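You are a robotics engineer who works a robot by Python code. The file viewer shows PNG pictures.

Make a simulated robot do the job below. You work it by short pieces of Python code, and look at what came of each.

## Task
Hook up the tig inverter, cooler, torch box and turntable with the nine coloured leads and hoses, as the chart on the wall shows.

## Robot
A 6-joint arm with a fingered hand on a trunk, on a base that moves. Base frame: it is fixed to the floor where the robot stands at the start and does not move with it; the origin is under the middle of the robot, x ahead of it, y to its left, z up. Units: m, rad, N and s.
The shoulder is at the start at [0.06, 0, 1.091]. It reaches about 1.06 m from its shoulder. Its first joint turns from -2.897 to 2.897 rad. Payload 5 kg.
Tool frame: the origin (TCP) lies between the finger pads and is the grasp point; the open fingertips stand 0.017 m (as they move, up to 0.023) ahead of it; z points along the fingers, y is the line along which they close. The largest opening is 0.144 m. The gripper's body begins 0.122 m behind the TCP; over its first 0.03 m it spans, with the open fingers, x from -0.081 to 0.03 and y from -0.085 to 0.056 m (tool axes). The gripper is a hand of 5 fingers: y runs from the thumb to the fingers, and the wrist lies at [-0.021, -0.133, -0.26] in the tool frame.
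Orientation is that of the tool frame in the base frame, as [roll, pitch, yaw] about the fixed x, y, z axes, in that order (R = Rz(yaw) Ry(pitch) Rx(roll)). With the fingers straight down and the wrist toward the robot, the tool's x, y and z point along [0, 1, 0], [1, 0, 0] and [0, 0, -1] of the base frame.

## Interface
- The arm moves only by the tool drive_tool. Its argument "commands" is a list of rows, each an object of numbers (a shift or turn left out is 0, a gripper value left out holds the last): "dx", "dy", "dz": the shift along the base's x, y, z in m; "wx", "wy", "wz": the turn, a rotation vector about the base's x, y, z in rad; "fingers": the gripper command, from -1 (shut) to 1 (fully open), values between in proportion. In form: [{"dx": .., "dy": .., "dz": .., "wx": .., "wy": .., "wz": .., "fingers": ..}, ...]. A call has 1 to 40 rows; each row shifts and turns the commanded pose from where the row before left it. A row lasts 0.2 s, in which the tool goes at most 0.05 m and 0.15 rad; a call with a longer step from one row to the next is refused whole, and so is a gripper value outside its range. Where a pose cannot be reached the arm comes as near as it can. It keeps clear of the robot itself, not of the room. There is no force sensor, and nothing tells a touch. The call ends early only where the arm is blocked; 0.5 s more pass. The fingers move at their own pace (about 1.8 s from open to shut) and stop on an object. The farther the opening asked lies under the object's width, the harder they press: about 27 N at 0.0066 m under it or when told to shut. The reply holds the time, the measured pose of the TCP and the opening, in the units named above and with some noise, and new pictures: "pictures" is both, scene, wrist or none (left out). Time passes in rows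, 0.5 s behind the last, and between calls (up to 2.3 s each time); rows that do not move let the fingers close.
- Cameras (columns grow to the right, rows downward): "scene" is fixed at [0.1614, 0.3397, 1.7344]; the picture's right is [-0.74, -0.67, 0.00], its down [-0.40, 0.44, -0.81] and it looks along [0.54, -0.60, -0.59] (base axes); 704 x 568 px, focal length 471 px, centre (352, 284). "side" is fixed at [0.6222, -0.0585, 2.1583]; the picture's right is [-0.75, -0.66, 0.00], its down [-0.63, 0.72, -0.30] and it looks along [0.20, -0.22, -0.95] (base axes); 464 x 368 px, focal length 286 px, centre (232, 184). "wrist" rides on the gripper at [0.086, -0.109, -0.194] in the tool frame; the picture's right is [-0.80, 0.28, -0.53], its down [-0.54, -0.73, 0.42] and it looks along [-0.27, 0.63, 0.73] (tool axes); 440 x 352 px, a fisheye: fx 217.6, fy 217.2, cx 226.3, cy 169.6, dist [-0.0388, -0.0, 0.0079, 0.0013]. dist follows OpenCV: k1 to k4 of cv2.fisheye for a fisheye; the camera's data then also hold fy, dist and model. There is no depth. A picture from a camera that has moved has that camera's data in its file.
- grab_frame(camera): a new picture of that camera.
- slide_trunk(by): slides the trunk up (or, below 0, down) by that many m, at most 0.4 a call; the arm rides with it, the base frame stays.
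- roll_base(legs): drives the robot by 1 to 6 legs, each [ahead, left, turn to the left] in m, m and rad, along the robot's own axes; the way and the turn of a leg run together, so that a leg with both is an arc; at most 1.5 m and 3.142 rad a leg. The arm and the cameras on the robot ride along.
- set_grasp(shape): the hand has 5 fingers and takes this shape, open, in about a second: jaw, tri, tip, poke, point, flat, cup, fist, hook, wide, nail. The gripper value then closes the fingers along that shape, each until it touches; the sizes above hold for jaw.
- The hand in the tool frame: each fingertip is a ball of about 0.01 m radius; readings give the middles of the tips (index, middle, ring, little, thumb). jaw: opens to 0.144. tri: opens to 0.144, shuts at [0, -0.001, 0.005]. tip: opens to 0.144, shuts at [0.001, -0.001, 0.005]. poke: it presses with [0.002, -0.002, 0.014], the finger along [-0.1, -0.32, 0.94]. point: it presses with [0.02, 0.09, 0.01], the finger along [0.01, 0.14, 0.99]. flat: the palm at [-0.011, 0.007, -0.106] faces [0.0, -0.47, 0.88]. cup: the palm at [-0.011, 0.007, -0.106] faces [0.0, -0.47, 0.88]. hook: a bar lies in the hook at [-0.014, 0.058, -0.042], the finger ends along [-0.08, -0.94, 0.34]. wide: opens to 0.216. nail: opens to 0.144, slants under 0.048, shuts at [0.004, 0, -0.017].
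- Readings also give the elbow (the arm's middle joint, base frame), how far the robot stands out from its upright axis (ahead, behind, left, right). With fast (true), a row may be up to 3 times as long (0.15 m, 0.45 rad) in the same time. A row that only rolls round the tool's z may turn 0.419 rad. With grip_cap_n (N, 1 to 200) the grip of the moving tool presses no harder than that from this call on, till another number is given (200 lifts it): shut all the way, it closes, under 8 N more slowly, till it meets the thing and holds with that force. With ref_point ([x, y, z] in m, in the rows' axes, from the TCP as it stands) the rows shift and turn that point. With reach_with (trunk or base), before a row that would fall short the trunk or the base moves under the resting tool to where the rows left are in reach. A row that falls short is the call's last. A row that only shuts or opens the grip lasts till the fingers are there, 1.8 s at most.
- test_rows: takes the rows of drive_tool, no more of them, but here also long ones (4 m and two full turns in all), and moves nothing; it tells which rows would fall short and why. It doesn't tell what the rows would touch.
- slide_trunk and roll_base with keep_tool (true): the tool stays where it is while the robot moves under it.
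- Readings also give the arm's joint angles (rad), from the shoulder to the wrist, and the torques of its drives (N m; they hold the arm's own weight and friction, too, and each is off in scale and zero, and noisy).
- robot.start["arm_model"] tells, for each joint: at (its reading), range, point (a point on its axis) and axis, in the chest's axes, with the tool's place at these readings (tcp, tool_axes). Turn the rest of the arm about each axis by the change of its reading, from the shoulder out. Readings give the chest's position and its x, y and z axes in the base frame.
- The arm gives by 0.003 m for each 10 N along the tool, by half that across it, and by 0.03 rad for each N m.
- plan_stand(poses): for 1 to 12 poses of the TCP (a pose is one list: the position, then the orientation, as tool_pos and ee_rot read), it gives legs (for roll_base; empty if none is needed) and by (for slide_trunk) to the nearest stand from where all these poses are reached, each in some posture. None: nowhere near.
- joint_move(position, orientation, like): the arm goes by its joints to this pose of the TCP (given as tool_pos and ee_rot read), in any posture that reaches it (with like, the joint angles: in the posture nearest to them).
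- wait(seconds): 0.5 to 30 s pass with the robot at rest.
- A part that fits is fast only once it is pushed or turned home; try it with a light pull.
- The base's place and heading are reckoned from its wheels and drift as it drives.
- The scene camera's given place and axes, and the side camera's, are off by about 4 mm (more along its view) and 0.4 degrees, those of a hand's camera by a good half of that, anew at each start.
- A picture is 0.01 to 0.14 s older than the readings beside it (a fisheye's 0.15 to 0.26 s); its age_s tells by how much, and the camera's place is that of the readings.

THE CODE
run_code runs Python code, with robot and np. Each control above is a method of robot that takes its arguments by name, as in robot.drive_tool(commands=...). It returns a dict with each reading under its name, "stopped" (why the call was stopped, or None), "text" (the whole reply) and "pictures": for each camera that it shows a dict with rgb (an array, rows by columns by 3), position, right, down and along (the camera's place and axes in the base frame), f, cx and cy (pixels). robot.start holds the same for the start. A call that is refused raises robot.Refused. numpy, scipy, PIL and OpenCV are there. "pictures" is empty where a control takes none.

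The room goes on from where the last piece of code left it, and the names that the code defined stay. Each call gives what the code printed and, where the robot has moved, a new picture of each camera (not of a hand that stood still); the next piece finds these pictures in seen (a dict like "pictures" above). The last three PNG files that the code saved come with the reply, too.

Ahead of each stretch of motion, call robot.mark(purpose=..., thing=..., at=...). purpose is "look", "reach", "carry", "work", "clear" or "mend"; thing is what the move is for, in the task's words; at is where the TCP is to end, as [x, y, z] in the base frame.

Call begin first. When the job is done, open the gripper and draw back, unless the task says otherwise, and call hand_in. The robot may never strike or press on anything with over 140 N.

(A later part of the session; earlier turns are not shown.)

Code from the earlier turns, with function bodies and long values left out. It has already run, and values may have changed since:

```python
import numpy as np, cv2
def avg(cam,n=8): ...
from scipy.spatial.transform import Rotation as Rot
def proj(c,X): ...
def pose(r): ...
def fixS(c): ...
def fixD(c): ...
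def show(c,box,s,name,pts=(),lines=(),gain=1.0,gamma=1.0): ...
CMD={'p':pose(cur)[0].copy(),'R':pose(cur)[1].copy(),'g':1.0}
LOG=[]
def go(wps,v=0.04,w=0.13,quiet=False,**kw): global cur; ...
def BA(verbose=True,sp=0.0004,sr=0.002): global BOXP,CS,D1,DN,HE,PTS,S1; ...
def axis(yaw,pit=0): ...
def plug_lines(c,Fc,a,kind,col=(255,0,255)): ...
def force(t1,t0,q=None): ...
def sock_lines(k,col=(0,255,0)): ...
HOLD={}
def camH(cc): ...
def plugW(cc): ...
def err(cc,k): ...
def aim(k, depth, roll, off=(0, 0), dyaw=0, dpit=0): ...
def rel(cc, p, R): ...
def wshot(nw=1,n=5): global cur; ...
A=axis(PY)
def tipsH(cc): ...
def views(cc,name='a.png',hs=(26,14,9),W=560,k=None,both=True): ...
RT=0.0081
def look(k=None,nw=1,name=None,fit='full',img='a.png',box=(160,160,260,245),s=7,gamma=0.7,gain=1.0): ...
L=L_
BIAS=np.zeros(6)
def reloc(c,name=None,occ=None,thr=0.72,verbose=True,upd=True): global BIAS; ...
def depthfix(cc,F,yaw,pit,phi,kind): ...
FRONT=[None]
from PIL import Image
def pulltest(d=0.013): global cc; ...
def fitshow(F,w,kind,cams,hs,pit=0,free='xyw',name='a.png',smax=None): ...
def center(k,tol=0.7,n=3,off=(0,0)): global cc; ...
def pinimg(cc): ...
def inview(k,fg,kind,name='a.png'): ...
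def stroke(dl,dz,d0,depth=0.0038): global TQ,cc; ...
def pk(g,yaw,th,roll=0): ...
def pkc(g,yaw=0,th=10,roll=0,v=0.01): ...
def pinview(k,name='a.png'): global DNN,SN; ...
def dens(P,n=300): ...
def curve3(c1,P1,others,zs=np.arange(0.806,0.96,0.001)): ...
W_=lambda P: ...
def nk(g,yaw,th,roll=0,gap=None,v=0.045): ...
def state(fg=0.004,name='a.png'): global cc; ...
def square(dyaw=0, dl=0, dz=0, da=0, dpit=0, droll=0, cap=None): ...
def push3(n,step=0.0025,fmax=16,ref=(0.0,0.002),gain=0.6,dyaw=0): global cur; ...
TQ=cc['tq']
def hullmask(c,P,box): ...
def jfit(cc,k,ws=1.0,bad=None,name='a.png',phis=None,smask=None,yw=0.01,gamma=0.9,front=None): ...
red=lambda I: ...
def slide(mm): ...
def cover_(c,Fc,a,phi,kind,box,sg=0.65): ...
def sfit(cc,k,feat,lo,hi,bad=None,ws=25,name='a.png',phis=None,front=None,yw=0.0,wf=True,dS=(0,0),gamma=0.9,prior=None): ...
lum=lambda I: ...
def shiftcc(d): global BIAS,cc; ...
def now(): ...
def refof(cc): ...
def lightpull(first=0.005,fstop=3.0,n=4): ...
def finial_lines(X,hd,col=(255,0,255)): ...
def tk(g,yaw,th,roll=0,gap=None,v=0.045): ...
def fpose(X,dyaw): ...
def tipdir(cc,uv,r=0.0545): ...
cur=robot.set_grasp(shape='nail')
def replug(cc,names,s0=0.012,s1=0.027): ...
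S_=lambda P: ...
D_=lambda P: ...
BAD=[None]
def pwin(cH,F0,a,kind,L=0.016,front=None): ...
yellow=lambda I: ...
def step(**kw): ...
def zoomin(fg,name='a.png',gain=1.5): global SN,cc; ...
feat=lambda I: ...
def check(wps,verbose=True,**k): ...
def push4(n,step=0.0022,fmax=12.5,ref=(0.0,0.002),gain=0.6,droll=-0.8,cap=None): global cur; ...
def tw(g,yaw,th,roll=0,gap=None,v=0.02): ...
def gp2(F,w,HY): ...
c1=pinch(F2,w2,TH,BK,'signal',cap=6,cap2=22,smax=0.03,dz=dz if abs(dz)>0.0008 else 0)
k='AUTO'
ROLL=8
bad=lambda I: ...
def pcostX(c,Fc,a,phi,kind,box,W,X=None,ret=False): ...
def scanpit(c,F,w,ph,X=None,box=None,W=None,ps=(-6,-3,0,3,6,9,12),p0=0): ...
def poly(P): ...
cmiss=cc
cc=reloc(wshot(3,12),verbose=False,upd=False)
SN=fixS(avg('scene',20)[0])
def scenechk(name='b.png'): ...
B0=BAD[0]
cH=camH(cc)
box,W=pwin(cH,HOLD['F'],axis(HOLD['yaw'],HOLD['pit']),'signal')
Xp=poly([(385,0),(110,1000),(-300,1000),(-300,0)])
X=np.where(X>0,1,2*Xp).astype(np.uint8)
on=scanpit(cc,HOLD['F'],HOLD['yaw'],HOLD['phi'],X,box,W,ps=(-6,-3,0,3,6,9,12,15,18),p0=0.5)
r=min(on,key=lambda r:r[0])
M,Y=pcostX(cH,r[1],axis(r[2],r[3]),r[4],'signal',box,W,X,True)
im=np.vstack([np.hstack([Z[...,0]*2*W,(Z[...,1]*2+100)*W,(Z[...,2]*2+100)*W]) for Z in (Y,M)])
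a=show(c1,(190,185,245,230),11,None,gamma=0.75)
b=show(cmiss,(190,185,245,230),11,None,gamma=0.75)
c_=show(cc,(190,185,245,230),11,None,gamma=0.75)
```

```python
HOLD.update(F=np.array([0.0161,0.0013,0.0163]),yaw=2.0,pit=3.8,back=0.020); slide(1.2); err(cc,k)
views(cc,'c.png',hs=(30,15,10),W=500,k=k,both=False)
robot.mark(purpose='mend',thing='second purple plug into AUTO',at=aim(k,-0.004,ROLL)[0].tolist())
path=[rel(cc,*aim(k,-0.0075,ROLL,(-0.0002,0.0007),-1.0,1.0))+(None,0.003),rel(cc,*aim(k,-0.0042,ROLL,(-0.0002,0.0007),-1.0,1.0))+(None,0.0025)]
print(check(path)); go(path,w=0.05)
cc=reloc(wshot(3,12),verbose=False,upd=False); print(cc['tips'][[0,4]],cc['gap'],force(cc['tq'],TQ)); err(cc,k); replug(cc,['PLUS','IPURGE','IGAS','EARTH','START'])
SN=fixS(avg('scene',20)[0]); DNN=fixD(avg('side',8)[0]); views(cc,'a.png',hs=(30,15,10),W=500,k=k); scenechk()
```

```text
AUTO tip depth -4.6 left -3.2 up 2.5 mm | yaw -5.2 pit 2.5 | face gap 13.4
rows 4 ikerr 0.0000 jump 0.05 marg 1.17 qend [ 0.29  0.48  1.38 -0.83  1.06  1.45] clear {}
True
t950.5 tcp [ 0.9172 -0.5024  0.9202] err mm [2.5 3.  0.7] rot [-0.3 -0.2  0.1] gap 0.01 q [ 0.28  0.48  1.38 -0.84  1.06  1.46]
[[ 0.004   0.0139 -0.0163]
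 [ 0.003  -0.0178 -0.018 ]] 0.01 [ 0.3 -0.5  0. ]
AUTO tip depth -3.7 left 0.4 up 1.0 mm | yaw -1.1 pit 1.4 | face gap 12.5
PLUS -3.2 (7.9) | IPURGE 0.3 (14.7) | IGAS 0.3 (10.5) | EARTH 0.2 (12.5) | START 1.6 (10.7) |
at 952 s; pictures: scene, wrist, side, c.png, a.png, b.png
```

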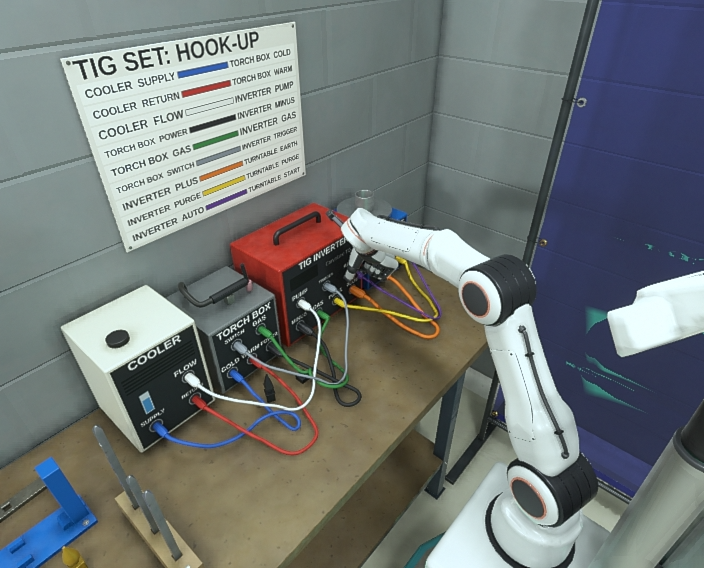

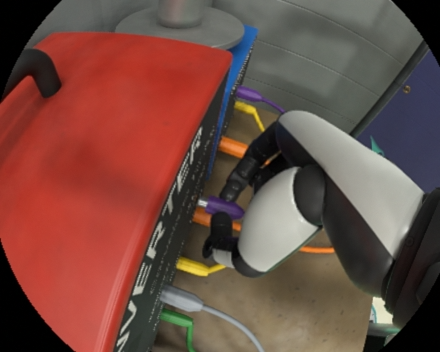

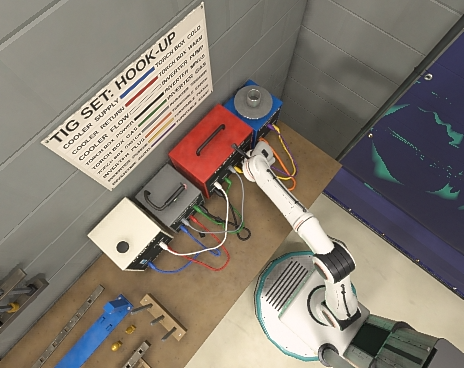

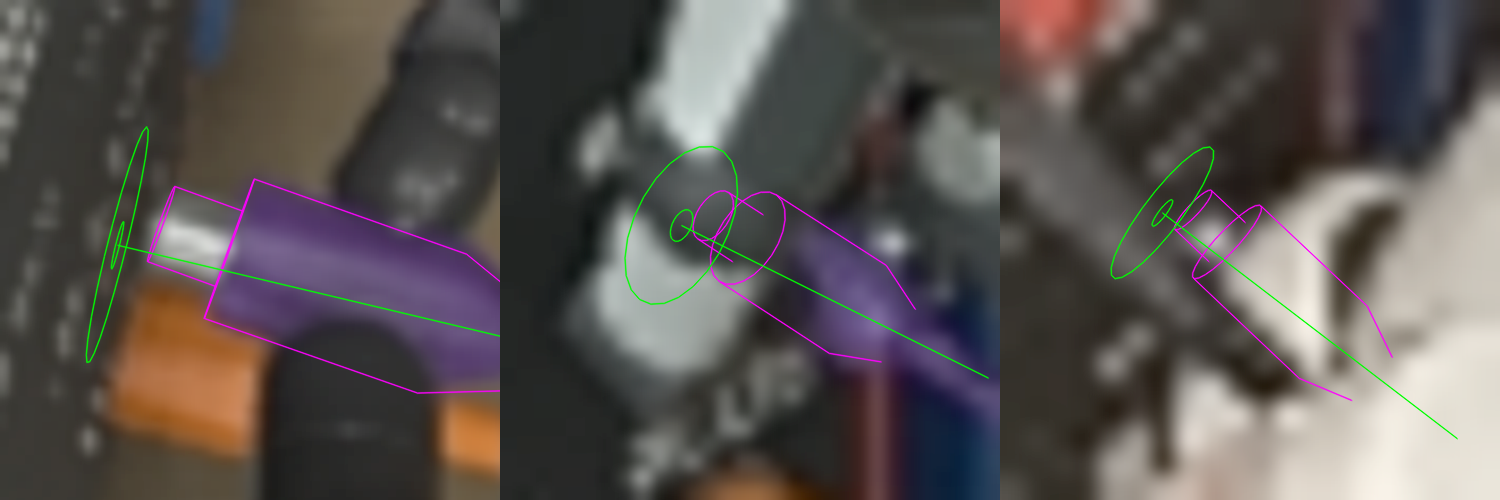

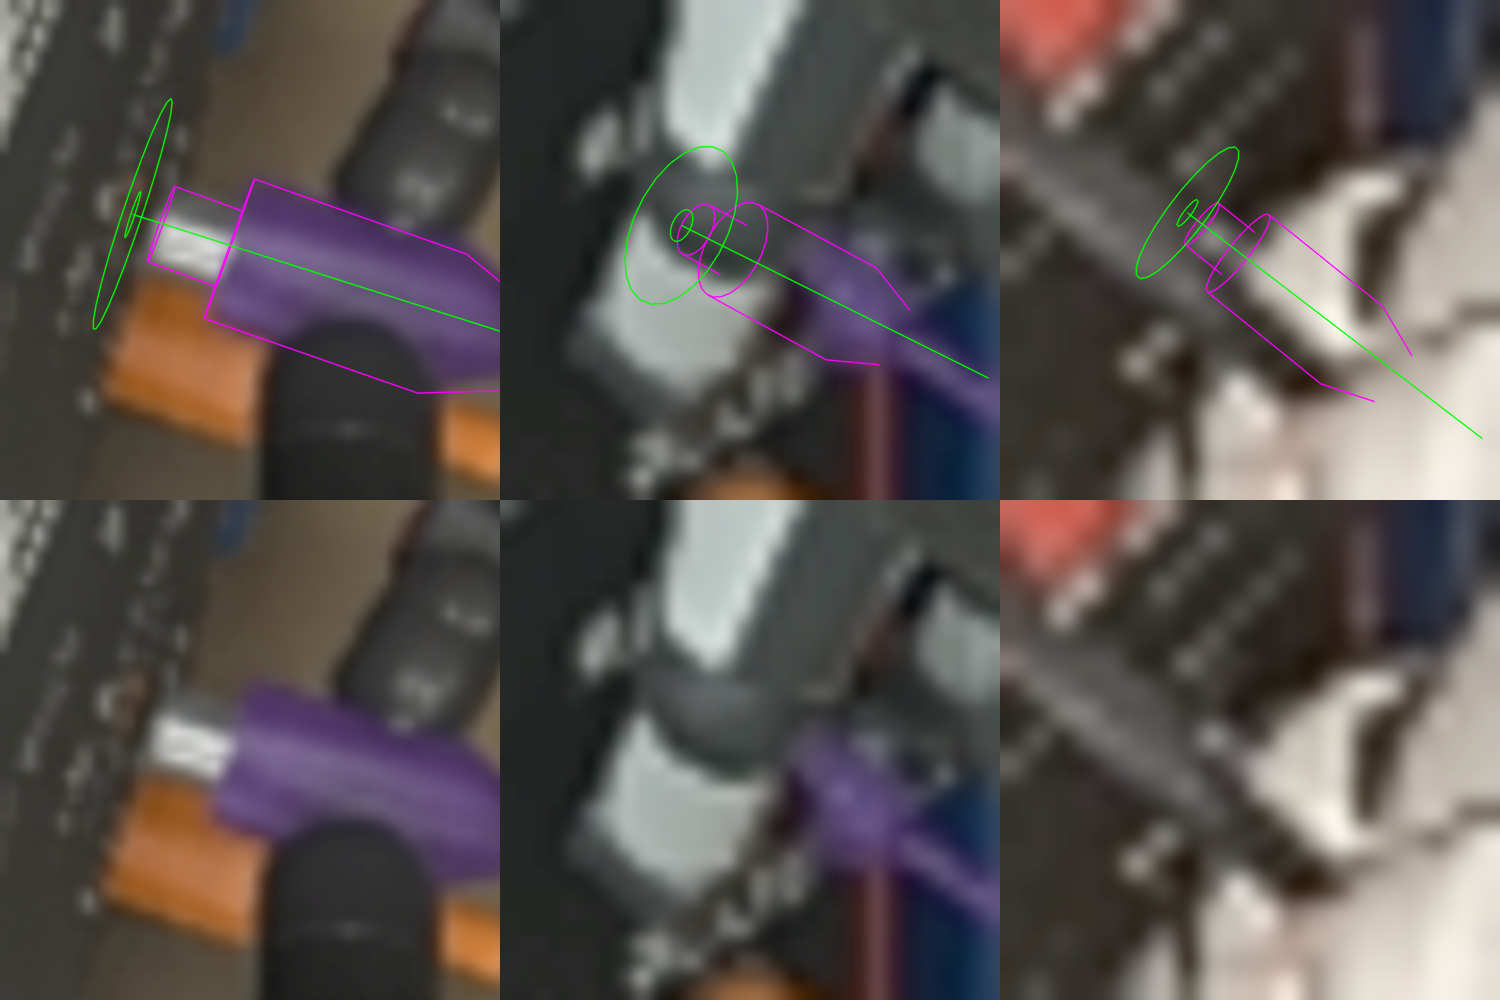

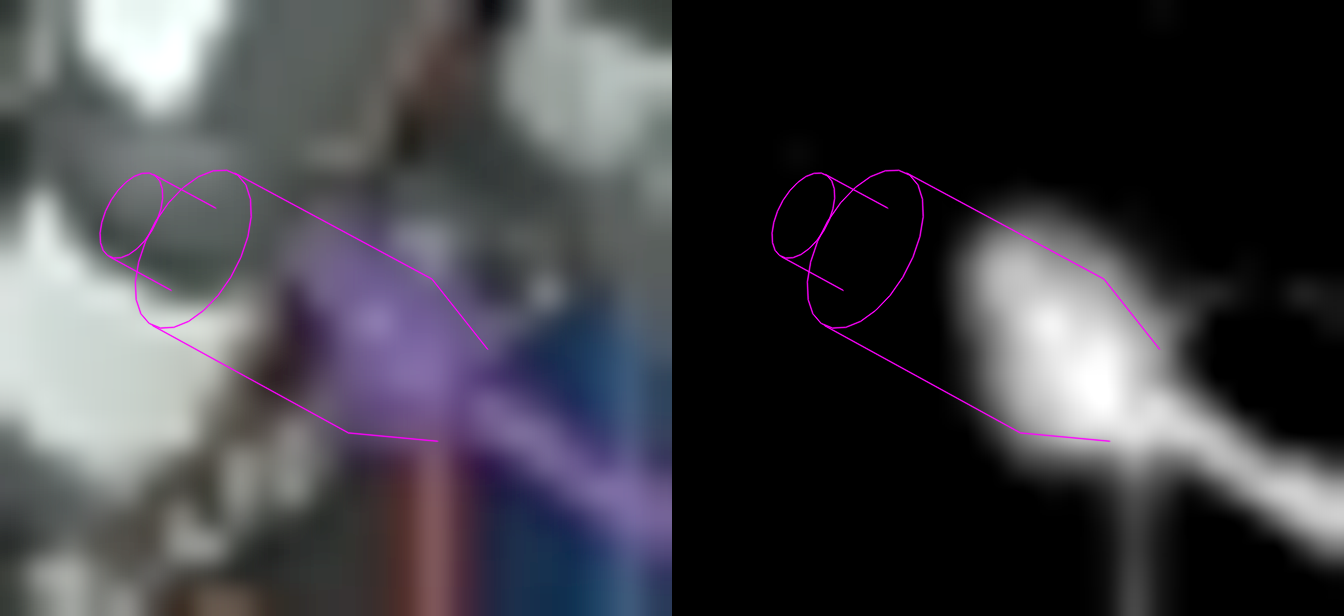

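```python
def nowm(n=4):
    ps=[pose(robot.grab_frame(camera='side')) for _ in range(n)] if 'tool_pos' in robot.grab_frame(camera='side') else [pose(cur)]
    p=np.mean([a for a,b in ps],0); R=Rot.from_matrix(np.array([b for a,b in ps])).mean().as_matrix()
    d=dict(cc); d['tp']=p+(cc['tp']-cc['tp0']); d['tR']=R; return err(d,k)
robot.mark(purpose='work',thing='second purple plug into AUTO',at=(CMD['p']+A*0.012).tolist())
TQ=np.array(cur['joint torques']); tgt=np.array([-0.4,0.7])
go([(CMD['p']+A*0.0016-L*0.0007,None,None,0.003)],quiet=True); e=nowm()
cor=np.clip(tgt-e[1:],-1.2,1.2)*1e-3; print(cor)
go([(CMD['p']+A*0.0012+L*cor[0]+[0,0,cor[1]+0.0002],None,None,0.003),(CMD['p']+A*(0.0028-e[0]*1e-3)+L*cor[0]+[0,0,cor[1]+0.0002],None,None,0.0025)],quiet=True)
cc=look(k,fit=None,img='a.png',gamma=0.8); print(force(cc['tq'],TQ))
```

```text
AUTO tip depth -2.2 left -0.9 up 0.3 mm | yaw -1.1 pit 1.4 | face gap 11.0
[0.0005 0.0004]
rings 0 corr [0.4 0.8 0.5] gap 0.0102 AUTO tip depth 1.7 left -1.1 up 2.1 mm | yaw -1.2 pit 1.4 | face gap 7.1
[-2.9 -0.9 -0.1]
at 954 s; pictures: scene, wrist, side, a.png
```

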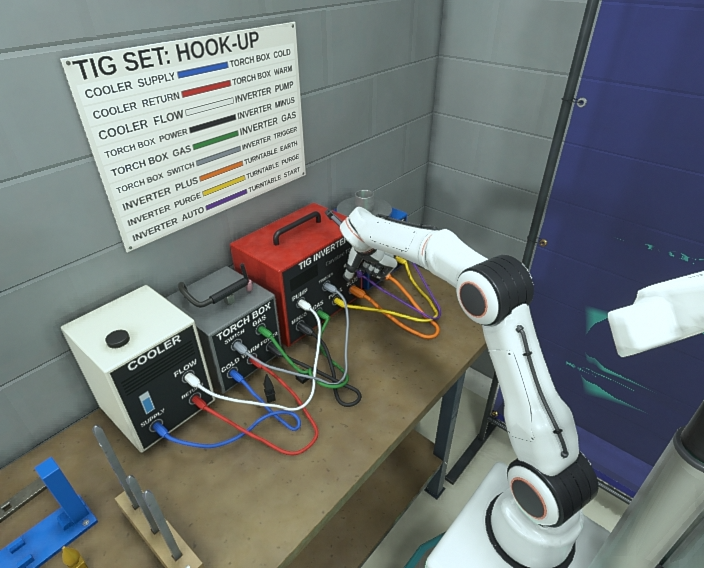

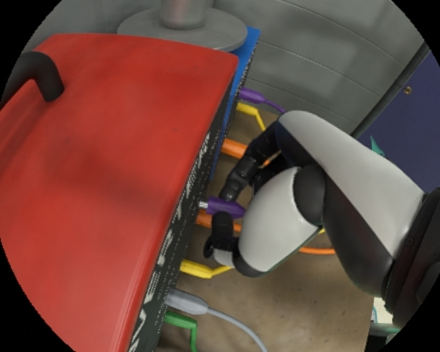

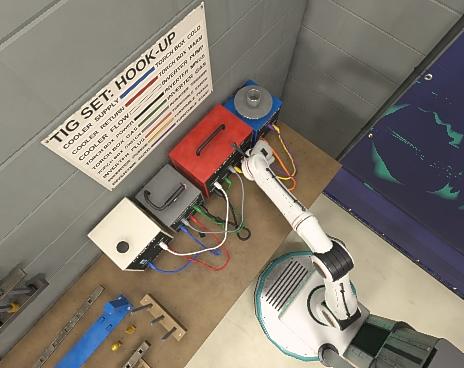

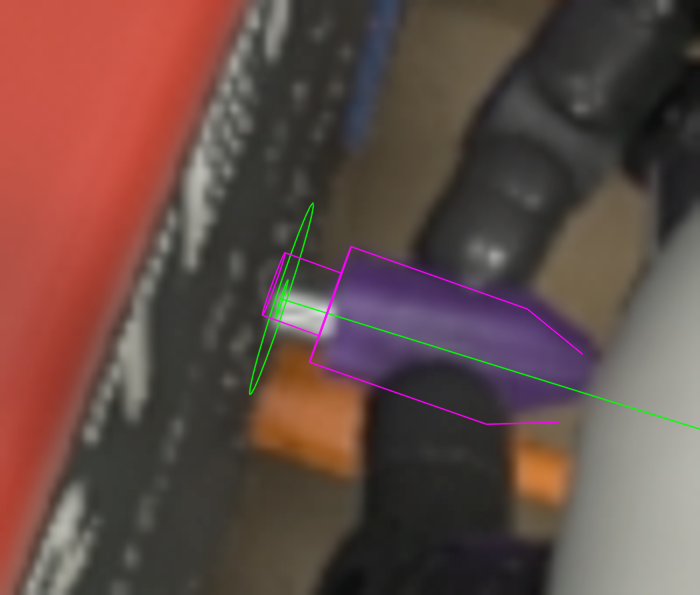

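```python
cfree=None
cc=reloc(wshot(1,16),verbose=False,upd=False); SN=fixS(avg('scene',20)[0]); DNN=fixD(avg('side',12)[0])
ims=[]
for ov in (0,1):
    r=[]
    for c in (cmiss,cc):
        u=proj(c,PTS[k]); r.append(show(c,(u[0]-12,u[1]-14,u[0]+20,u[1]+14),20,None,gamma=0.65,lines=(plug_lines(c,PTS[k]-A*0.0093,A,'signal')+sock_lines(k)) if ov else [])[:560,:640])
    ims.append(np.hstack(r))
Image.fromarray(np.vstack(ims)).save('a.png')
B0=BAD[0]; BAD[0]=None
for c in (cmiss,cc):
    cH=camH(c); F=np.array([0.0142,0.0035,0.0168]); FRONT[0]=0.004; box,W=pwin(cH,F,axis(7,2),'signal'); FRONT[0]=None
    u=(proj(c,PTS[k])-[185,188])*22
    X=poly([(270,470),(900,590),(900,1000),(150,1000)]); Xp=poly([(470,0),(150,1000),(-300,1000),(-300,0)]); X=np.where(X>0,1,2*Xp).astype(np.uint8)
    on=scanpit(c,F,8,HOLD['phi'],X,box,W,ps=(-6,-3,0,3,6,9),p0=2); r=min(on,key=lambda r:r[0])
    Hk=dict(HOLD); HOLD.update(F=r[1],yaw=r[2]-1.5,pit=r[3]-2); err(c,k); HOLD.update(Hk)
BAD[0]=B0
views(cc,'b.png',hs=(30,15,10),W=500,k=k)
```

```text
-6 4.028 [13.9  2.8 16.8] 4.6 43
-3 3.905 [14.3  2.8 16.8] 5.9 44
0 3.896 [14.6  2.8 16.8] 7.1 43
3 4.008 [14.7  2.8 16.8] 9.5 42
6 4.192 [14.9  2.8 16.8] 11.1 40
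9 4.456 [15.   2.7 16.8] 11.4 32
AUTO tip depth -0.3 left -0.4 up -1.1 mm | yaw -1.0 pit -2.7 | face gap 9.1
-6 3.913 [13.9  3.2 16.8] 5.0 55
-3 3.541 [14.7  2.6 16.8] 6.4 29
0 3.660 [15.   2.7 16.8] 8.3 43
3 3.439 [15.2  2.6 16.8] 8.6 30
6 3.592 [15.2  2.4 16.8] 9.1 30
9 3.908 [15.2  2.3 16.8] 10.0 30
AUTO tip depth 0.9 left 0.5 up 1.2 mm | yaw 4.2 pit -0.7 | face gap 7.9
at 955 s; pictures: scene, wrist, side, a.png, b.png
```

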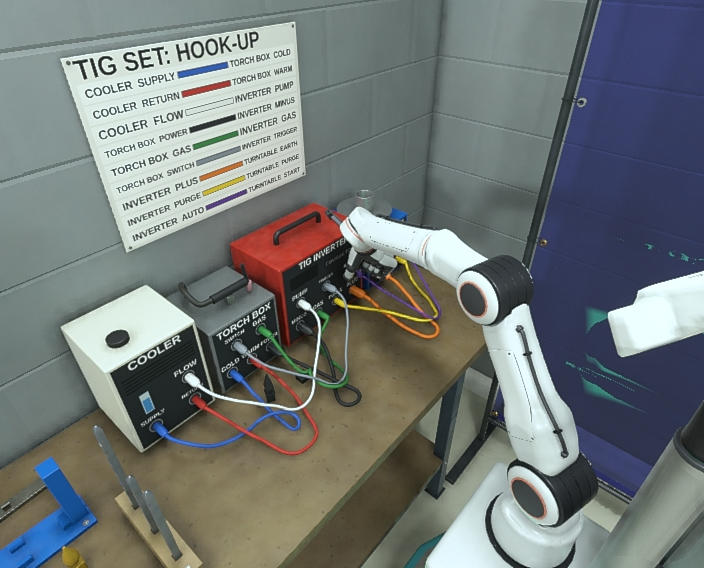

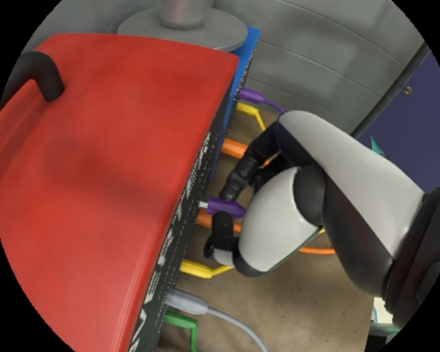

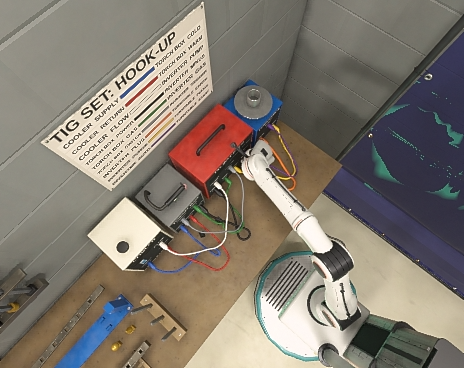

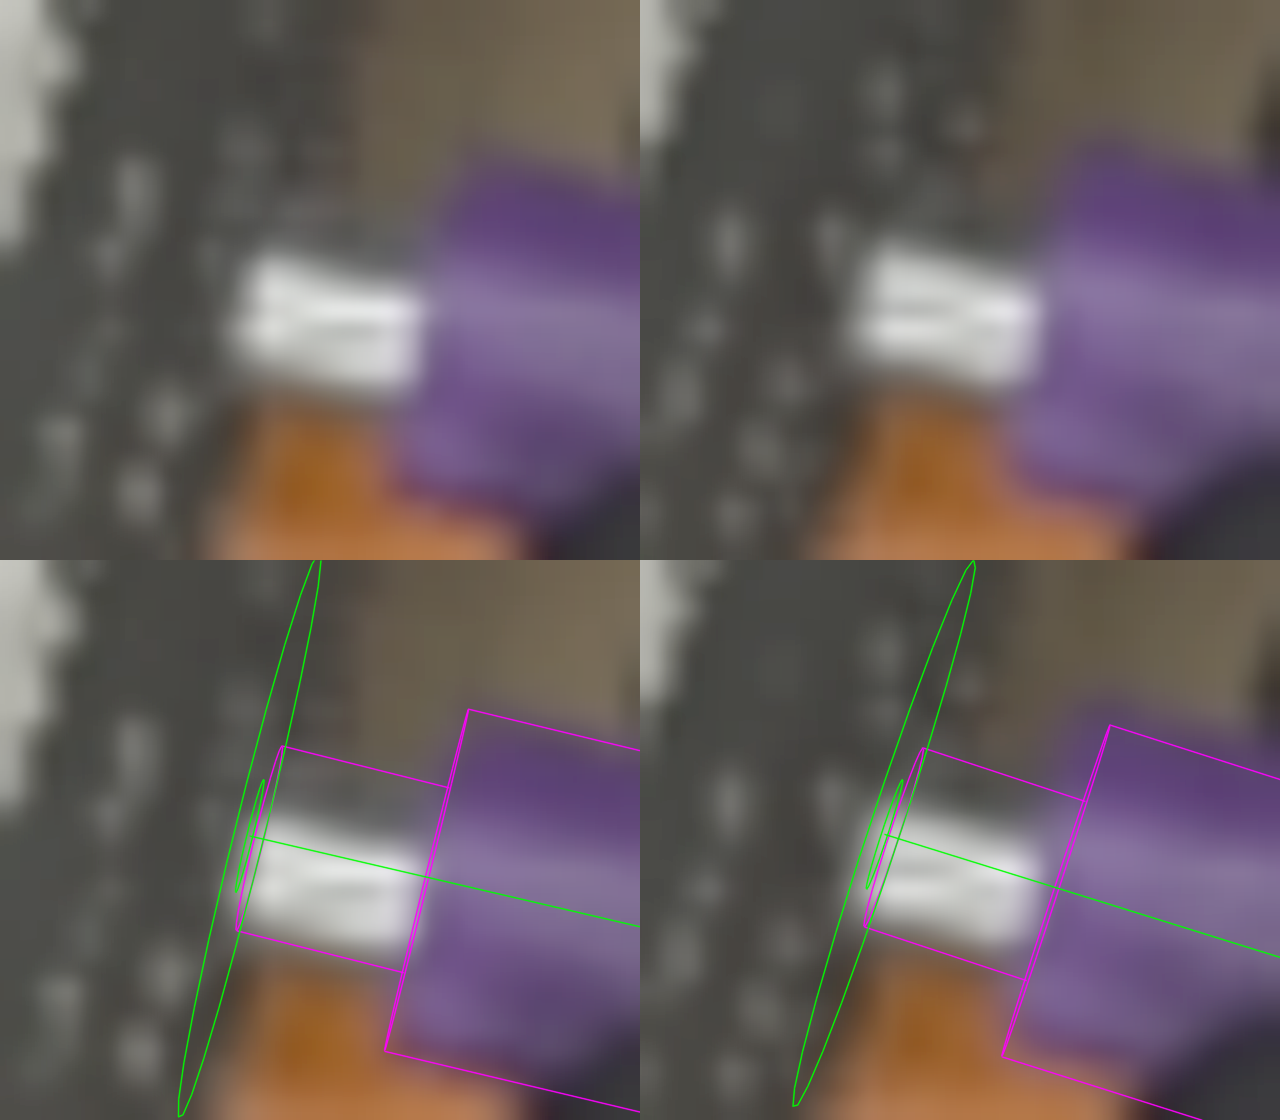

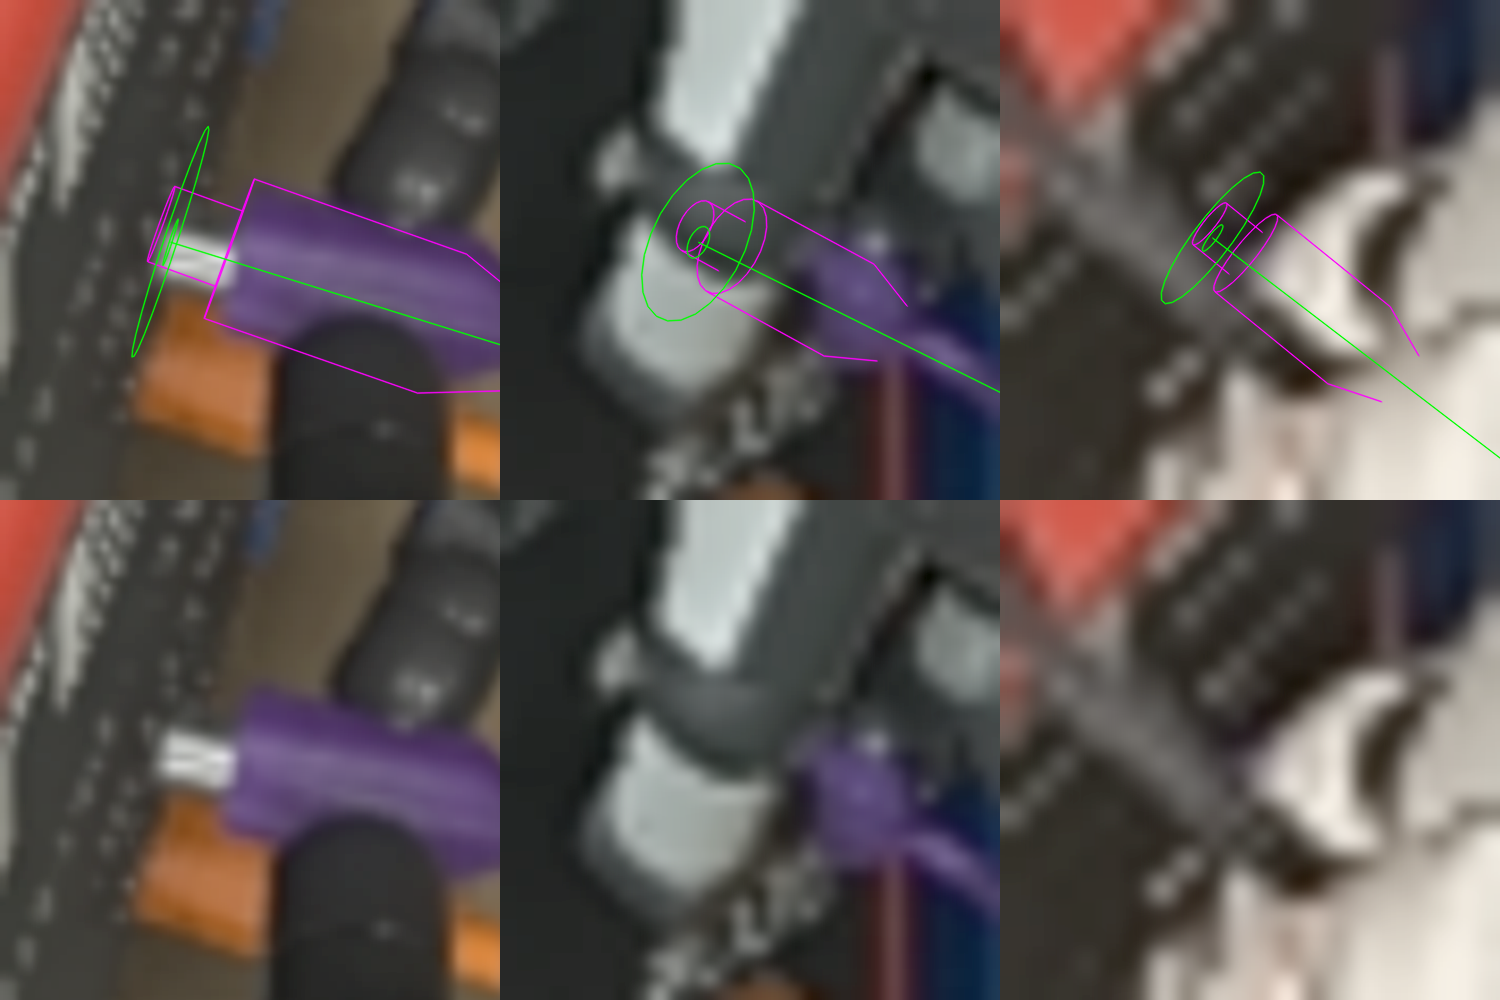

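```python
p,R=pose(cur); T=p+BIAS[:3]/0.85+np.array(cur['fingertips'])[[0,4]]@R.T-PTS[k]; print(T.mean(0)@L*1e3,T.mean(0)[2]*1e3,T@A*1e3)
step(dl=0.0018,dz=-0.0008,da=0.002,cap=20)
cc=look(k,nw=1,fit=None,img='a.png',gamma=0.8); print(force(cc['tq'],TQ))
u=proj(cc,PTS[k]); show(cc,(u[0]-12,u[1]-14,u[0]+44,u[1]+24),16,'b.png',gamma=0.65,lines=plug_lines(cc,PTS[k]-A*0.0093,A,'signal')+sock_lines(k));
```

```text
-0.4241603892203847 2.947603712568081 [-25.8231 -26.8645]
[-8.1 -1.5  1.5] tips depth [-27.4 -28.5] mid l,z [1.1 0.4] toolx [0.0038 0.0022] gap 0.0094
rings 0 corr [0.4 0.8 0.5] gap 0.0094 AUTO tip depth 1.2 left 0.4 up 0.4 mm | yaw -1.3 pit 1.4 | face gap 7.6
[-6.2 -2.4  0.4]
at 956 s; pictures: scene, wrist, side, a.png, b.png
```

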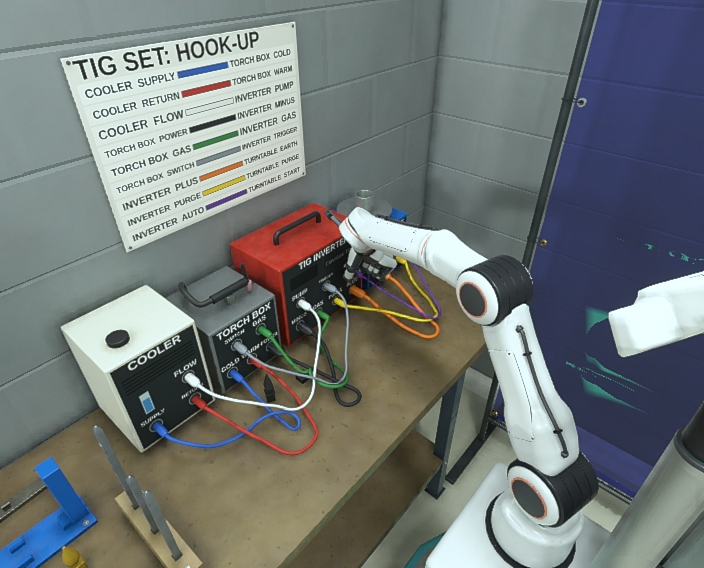

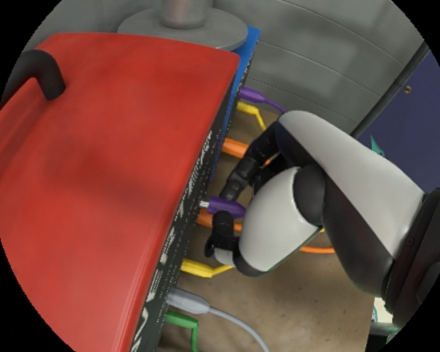

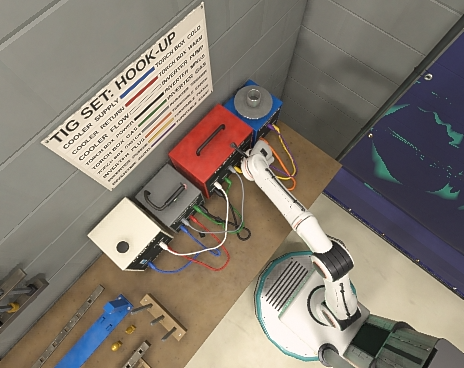

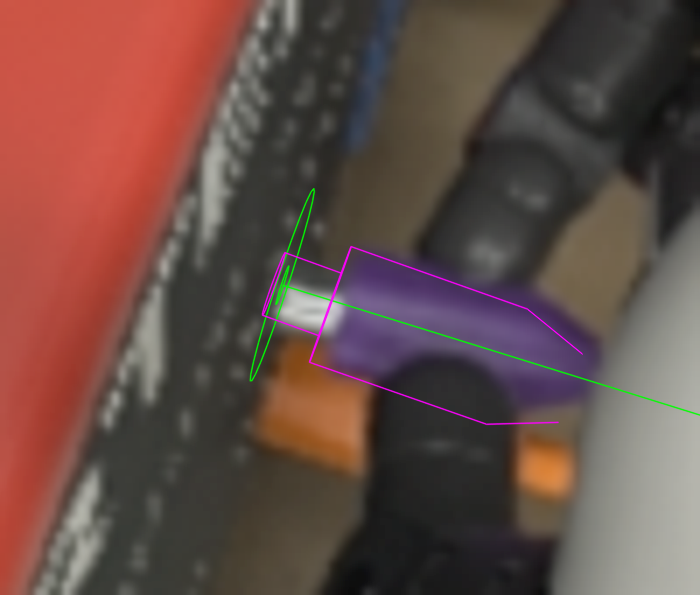

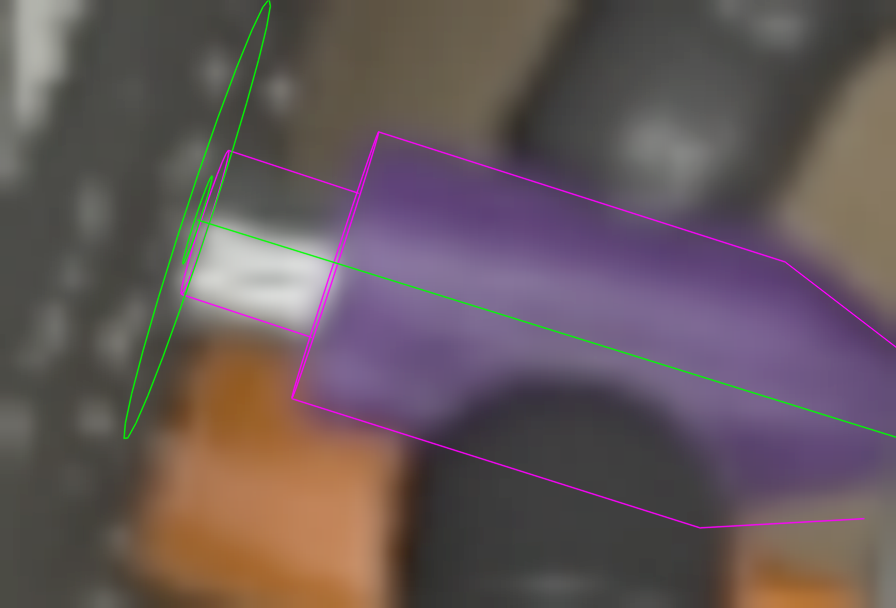

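```python
for i in range(len(LOG)-14,len(LOG)):
    t,c,p,g=LOG[i]; print('%.1f'%t,'dcmd',((c-LOG[i-1][1])*1e3).round(1),'dmeas',((p-LOG[i-1][2])*1e3).round(1),'err',((p-c)*1e3).round(1),g)
rs=[robot.wait(seconds=0.5) for _ in range(4)]; cur=rs[-1]
for r in rs: print(r['tool_pos'],r['chest position'],r['joint angles'])
print(robot.grab_frame(camera='wrist').keys())
```

```text
925.8 dcmd [-62.   12.   -1.5] dmeas [-59.   13.   -0.6] err [2.1 3.2 1.3] 0.0033
928.6 dcmd [18.5 73.8 20.8] dmeas [17.5 73.5 19.4] err [ 1.2  2.9 -0. ] 0.0296
931.2 dcmd [  8.3   0.2 -20.4] dmeas [  7.4   0.2 -18.2] err [0.2 2.8 2.2] 0.0286
933.4 dcmd [-3.   1.4 -3.6] dmeas [-4.3  2.4 -1.9] err [-1.1  3.8  3.9] 0.0287
934.9 dcmd [0. 0. 0.] dmeas [-0.3  0.   0. ] err [-1.4  3.8  3.9] 0.0129
935.6 dcmd [0. 0. 0.] dmeas [0.3 0.2 0. ] err [-1.1  4.   3.9] 0.0122
940.5 dcmd [ 176.7 -136.7  125. ] dmeas [ 178.4 -138.6  122.4] err [0.5 2.1 1.3] 0.0106
943.6 dcmd [6.2 1.1 1.9] dmeas [6.5 0.8 2. ] err [0.9 1.8 1.4] 0.0116
946.3 dcmd [8.4 0.6 0.2] dmeas [ 7.9  1.5 -0.8] err [0.4 2.7 0.4] 0.0108
947.6 dcmd [-7.5 -0.8  1.8] dmeas [-5.9 -2.   2.3] err [2.  1.5 0.9] 0.01
950.5 dcmd [-0.2  1.1 -1.1] dmeas [ 0.3  2.6 -1.3] err [2.5 3.  0.7] 0.01
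952.5 dcmd [ 1.6 -0.7  0. ] dmeas [ 1.6 -1.4 -0.6] err [2.5 2.3 0.1] 0.01
953.6 dcmd [5.  0.5 0.6] dmeas [ 3.8 -0.2  2.5] err [1.4 1.5 2. ] 0.0104
955.2 dcmd [ 2.   1.8 -0.8] dmeas [-0.7  1.6 -2.4] err [-1.3  1.3  0.4] 0.0094
[0.9219, -0.5024, 0.9197] [0.1647, -0.2376, 0.9557] [0.278, 0.501, 0.0, 1.353, -0.838, 1.072, 1.457]
[0.9219, -0.5024, 0.9197] [0.1647, -0.2376, 0.9557] [0.278, 0.501, 0.0, 1.353, -0.838, 1.072, 1.457]
[0.9218, -0.5023, 0.9197] [0.1647, -0.2376, 0.9557] [0.278, 0.499, 0.0, 1.354, -0.838, 1.072, 1.457]
[0.9218, -0.5022, 0.9197] [0.1647, -0.2376, 0.9557] [0.278, 0.499, 0.0, 1.354, -0.838, 1.072, 1.457]
dict_keys(['stopped', 'text', 'taken', 'pictures'])
at 958 s; pictures: scene, wrist, side
```

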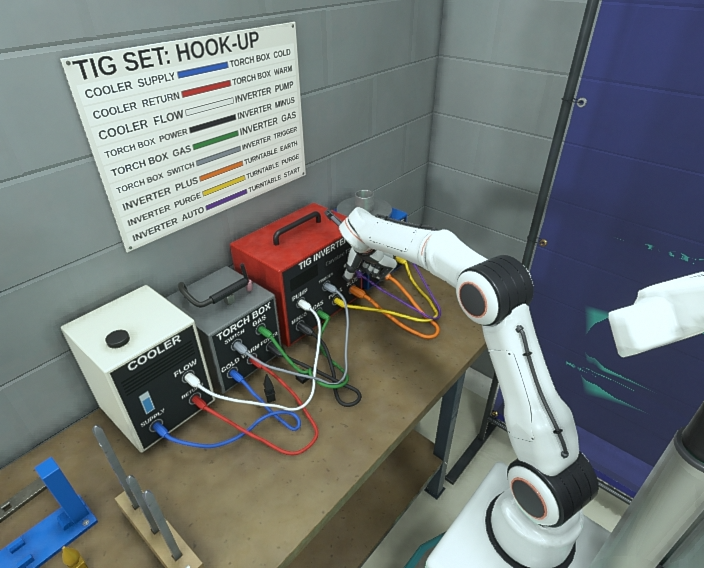

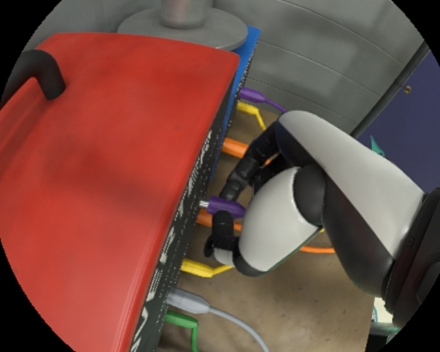

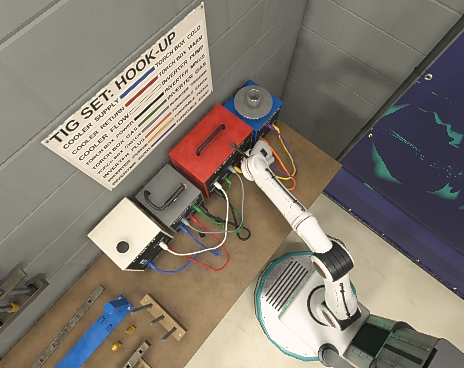

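```python
cmiss2=cc
robot.mark(purpose='mend',thing='second purple plug into AUTO',at=(CMD['p']-A*0.009).tolist())
go([(CMD['p']-A*0.0105,None,None,0.004)],quiet=True)
cc=reloc(wshot(3,14),verbose=False,upd=False); print(cc['tips'][[0,4]],cc['gap'],force(cc['tq'],TQ)); err(cc,k); replug(cc,['IPURGE','IGAS','EARTH','START'])
SN=fixS(avg('scene',24)[0]); DNN=fixD(avg('side',10)[0]); views(cc,'a.png',hs=(30,15,10),W=500,k=k); scenechk(); show(cc,(185,188,230,228),22,'c.png',gamma=0.8);
```

```text
[[ 0.0038  0.0141 -0.0153]
 [ 0.0053 -0.0187 -0.0178]] 0.0092 [ 0.  -0.1  0.1]
AUTO tip depth -5.9 left 2.7 up 0.3 mm | yaw -1.0 pit 1.4 | face gap 14.7
IPURGE -0.8 (14.7) | IGAS -0.9 (10.6) | EARTH -1.3 (12.5) | START -0.2 (10.8) |
at 960 s; pictures: scene, wrist, side, a.png, b.png, c.png
```

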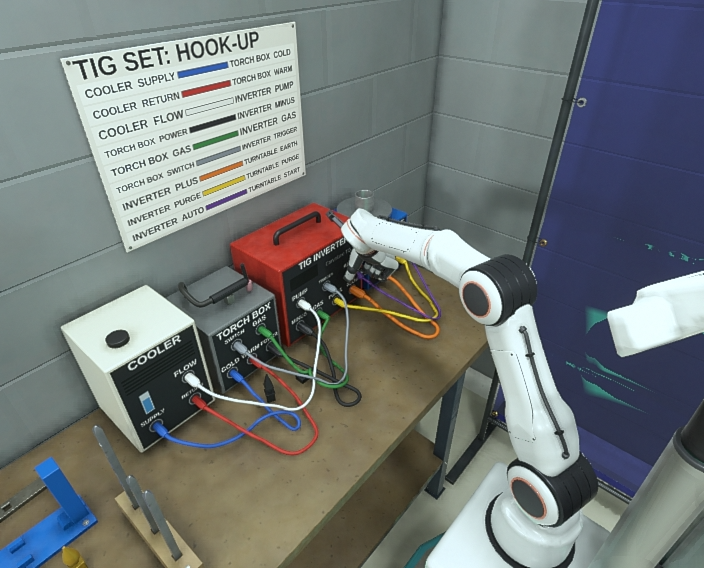

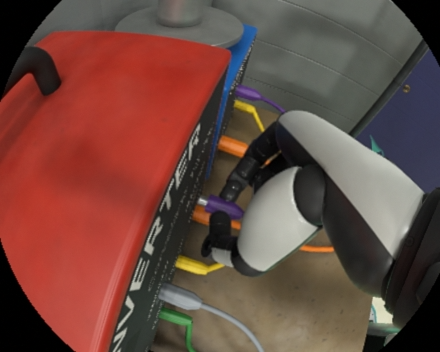

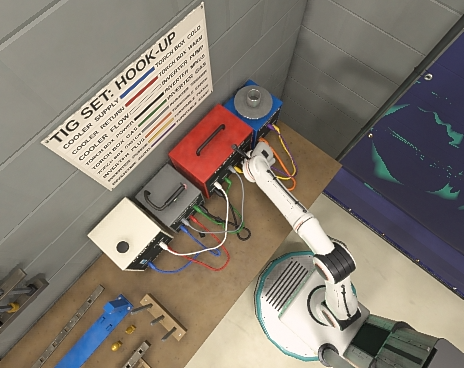

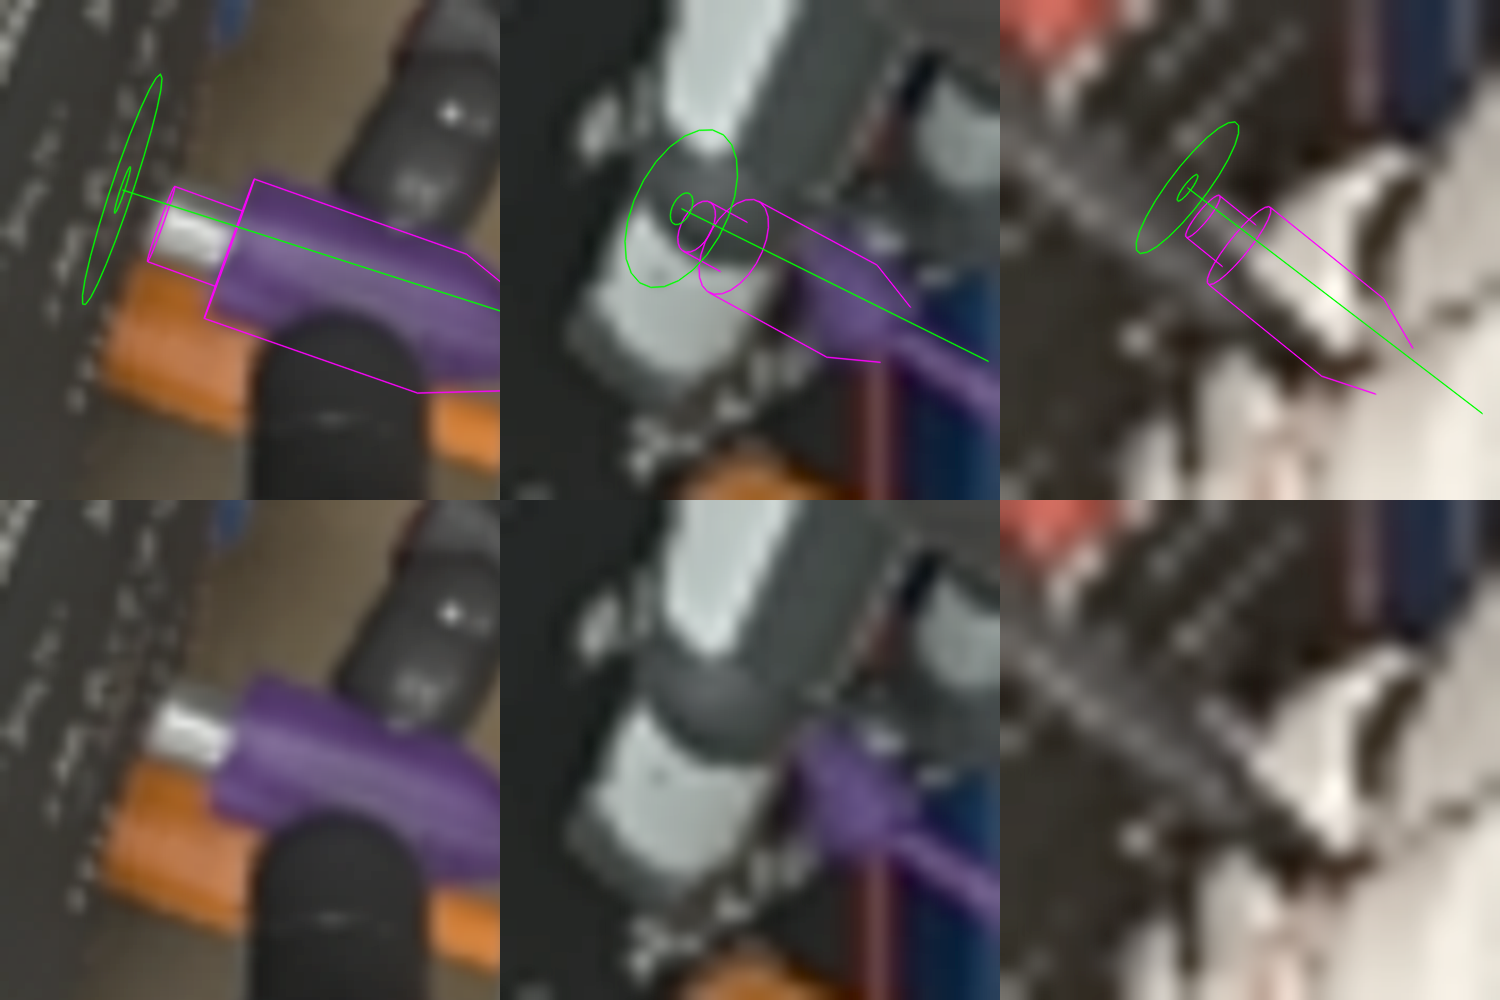

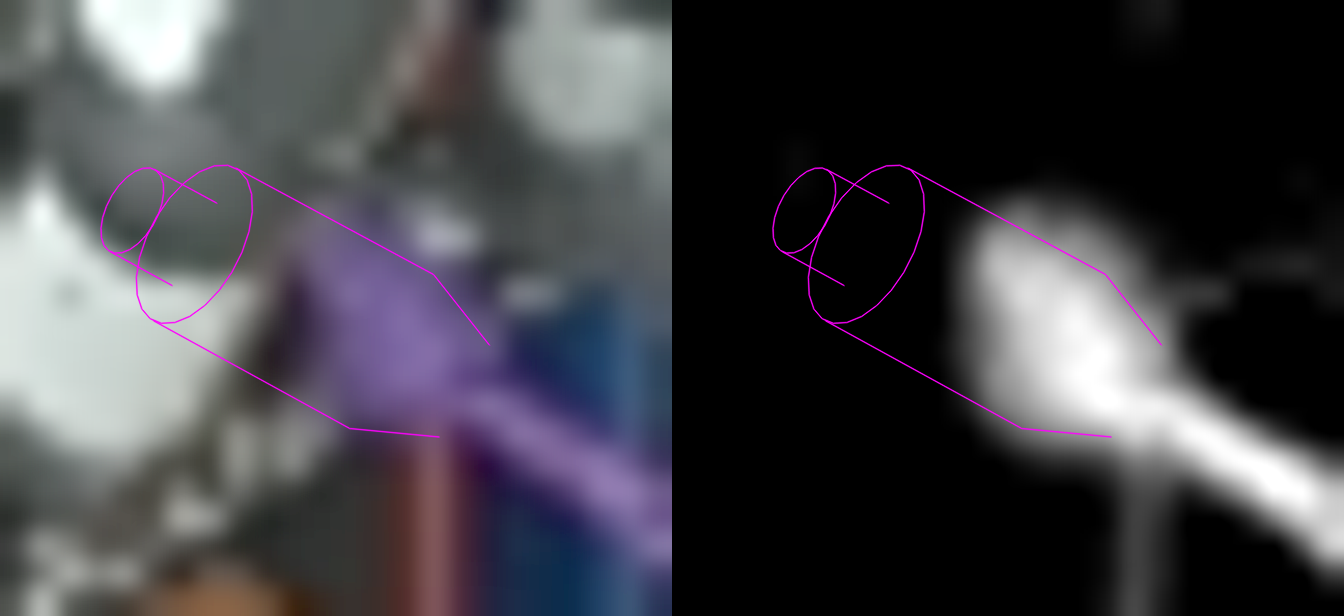

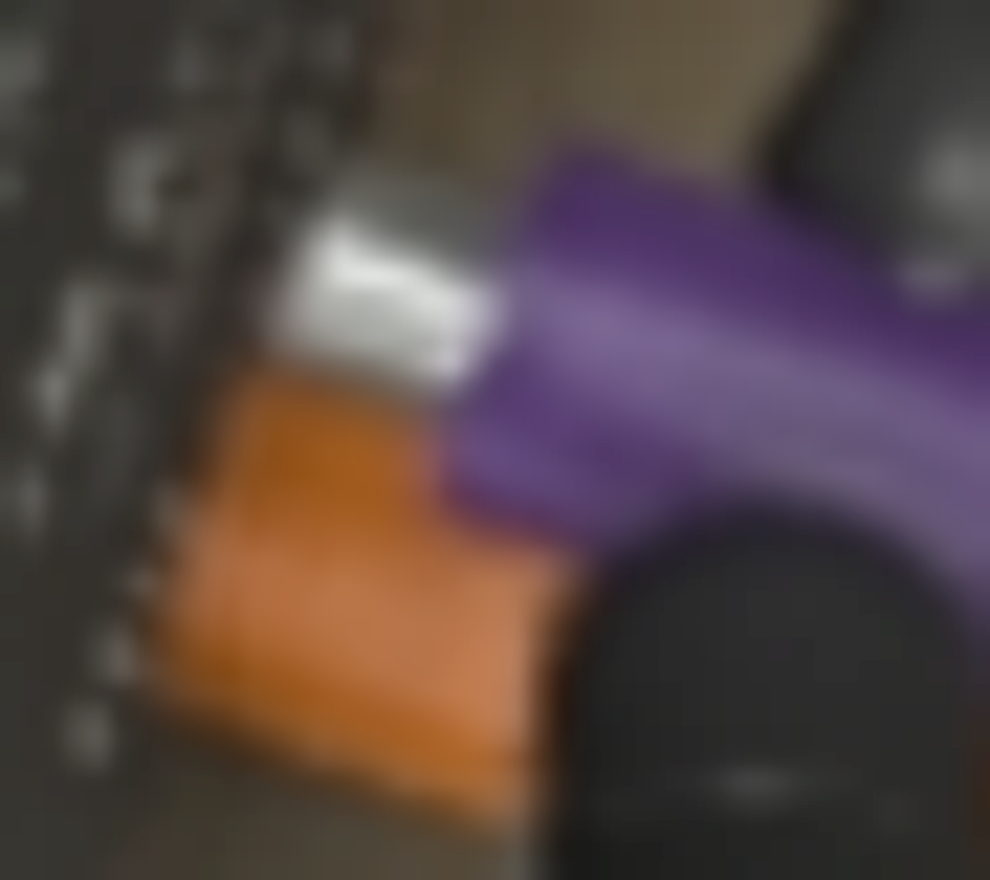

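```python
B0=BAD[0]; BAD[0]=None
cH=camH(cc); F=HOLD['F']+np.array([0,-0.0008,0]); box,W=pwin(cH,F,axis(0,4),'signal'); BAD[0]=B0
X=poly([(250,365),(900,560),(900,1000),(60,1000)]); Xp=poly([(395,0),(40,1000),(-300,1000),(-300,0)]); X=np.where(X>0,1,2*Xp).astype(np.uint8)
on=scanpit(cc,F,0,HOLD['phi'],X,box,W,ps=(0,3,6,9,12,15,18),p0=4)
ims=[]
for c in (c1,cc):
    im=show(c,(194,180,246,232),17,None,gamma=0.6).copy()
    for t in range(195,246,5): cv2.line(im,((t-194)*17,0),((t-194)*17,10),(255,255,0),1); cv2.putText(im,str(t),((t-194)*17-12,24),0,0.4,(255,255,0),1)
    for t in range(185,232,5): cv2.line(im,(0,(t-180)*17),(10,(t-180)*17),(255,255,0),1); cv2.putText(im,str(t),(12,(t-180)*17+4),0,0.4,(255,255,0),1)
    ims.append(im)
Image.fromarray(np.hstack(ims)).save('a.png')
for c in (c1,cc): print(proj(camH(c),tipsH(c)))
print(RT)
```

```text
0 3.560 [15.7  0.8 17.5] -1.7 46
3 3.535 [16.2  0.8 17.5] -0.1 45
6 3.533 [16.3  0.7 17.5] 1.4 45
9 3.659 [16.5  0.7 17.5] 2.9 46
12 3.961 [16.8  0.7 17.5] 4.8 44
15 4.361 [17.   0.7 17.5] 5.5 46
18 4.818 [17.2  0.6 17.5] 6.8 44
[[229.1279 197.1416]
 [221.2974 224.3173]]
[[228.5333 198.0567]
 [219.3279 223.04  ]]
0.0081
at 960 s; pictures: a.png
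```

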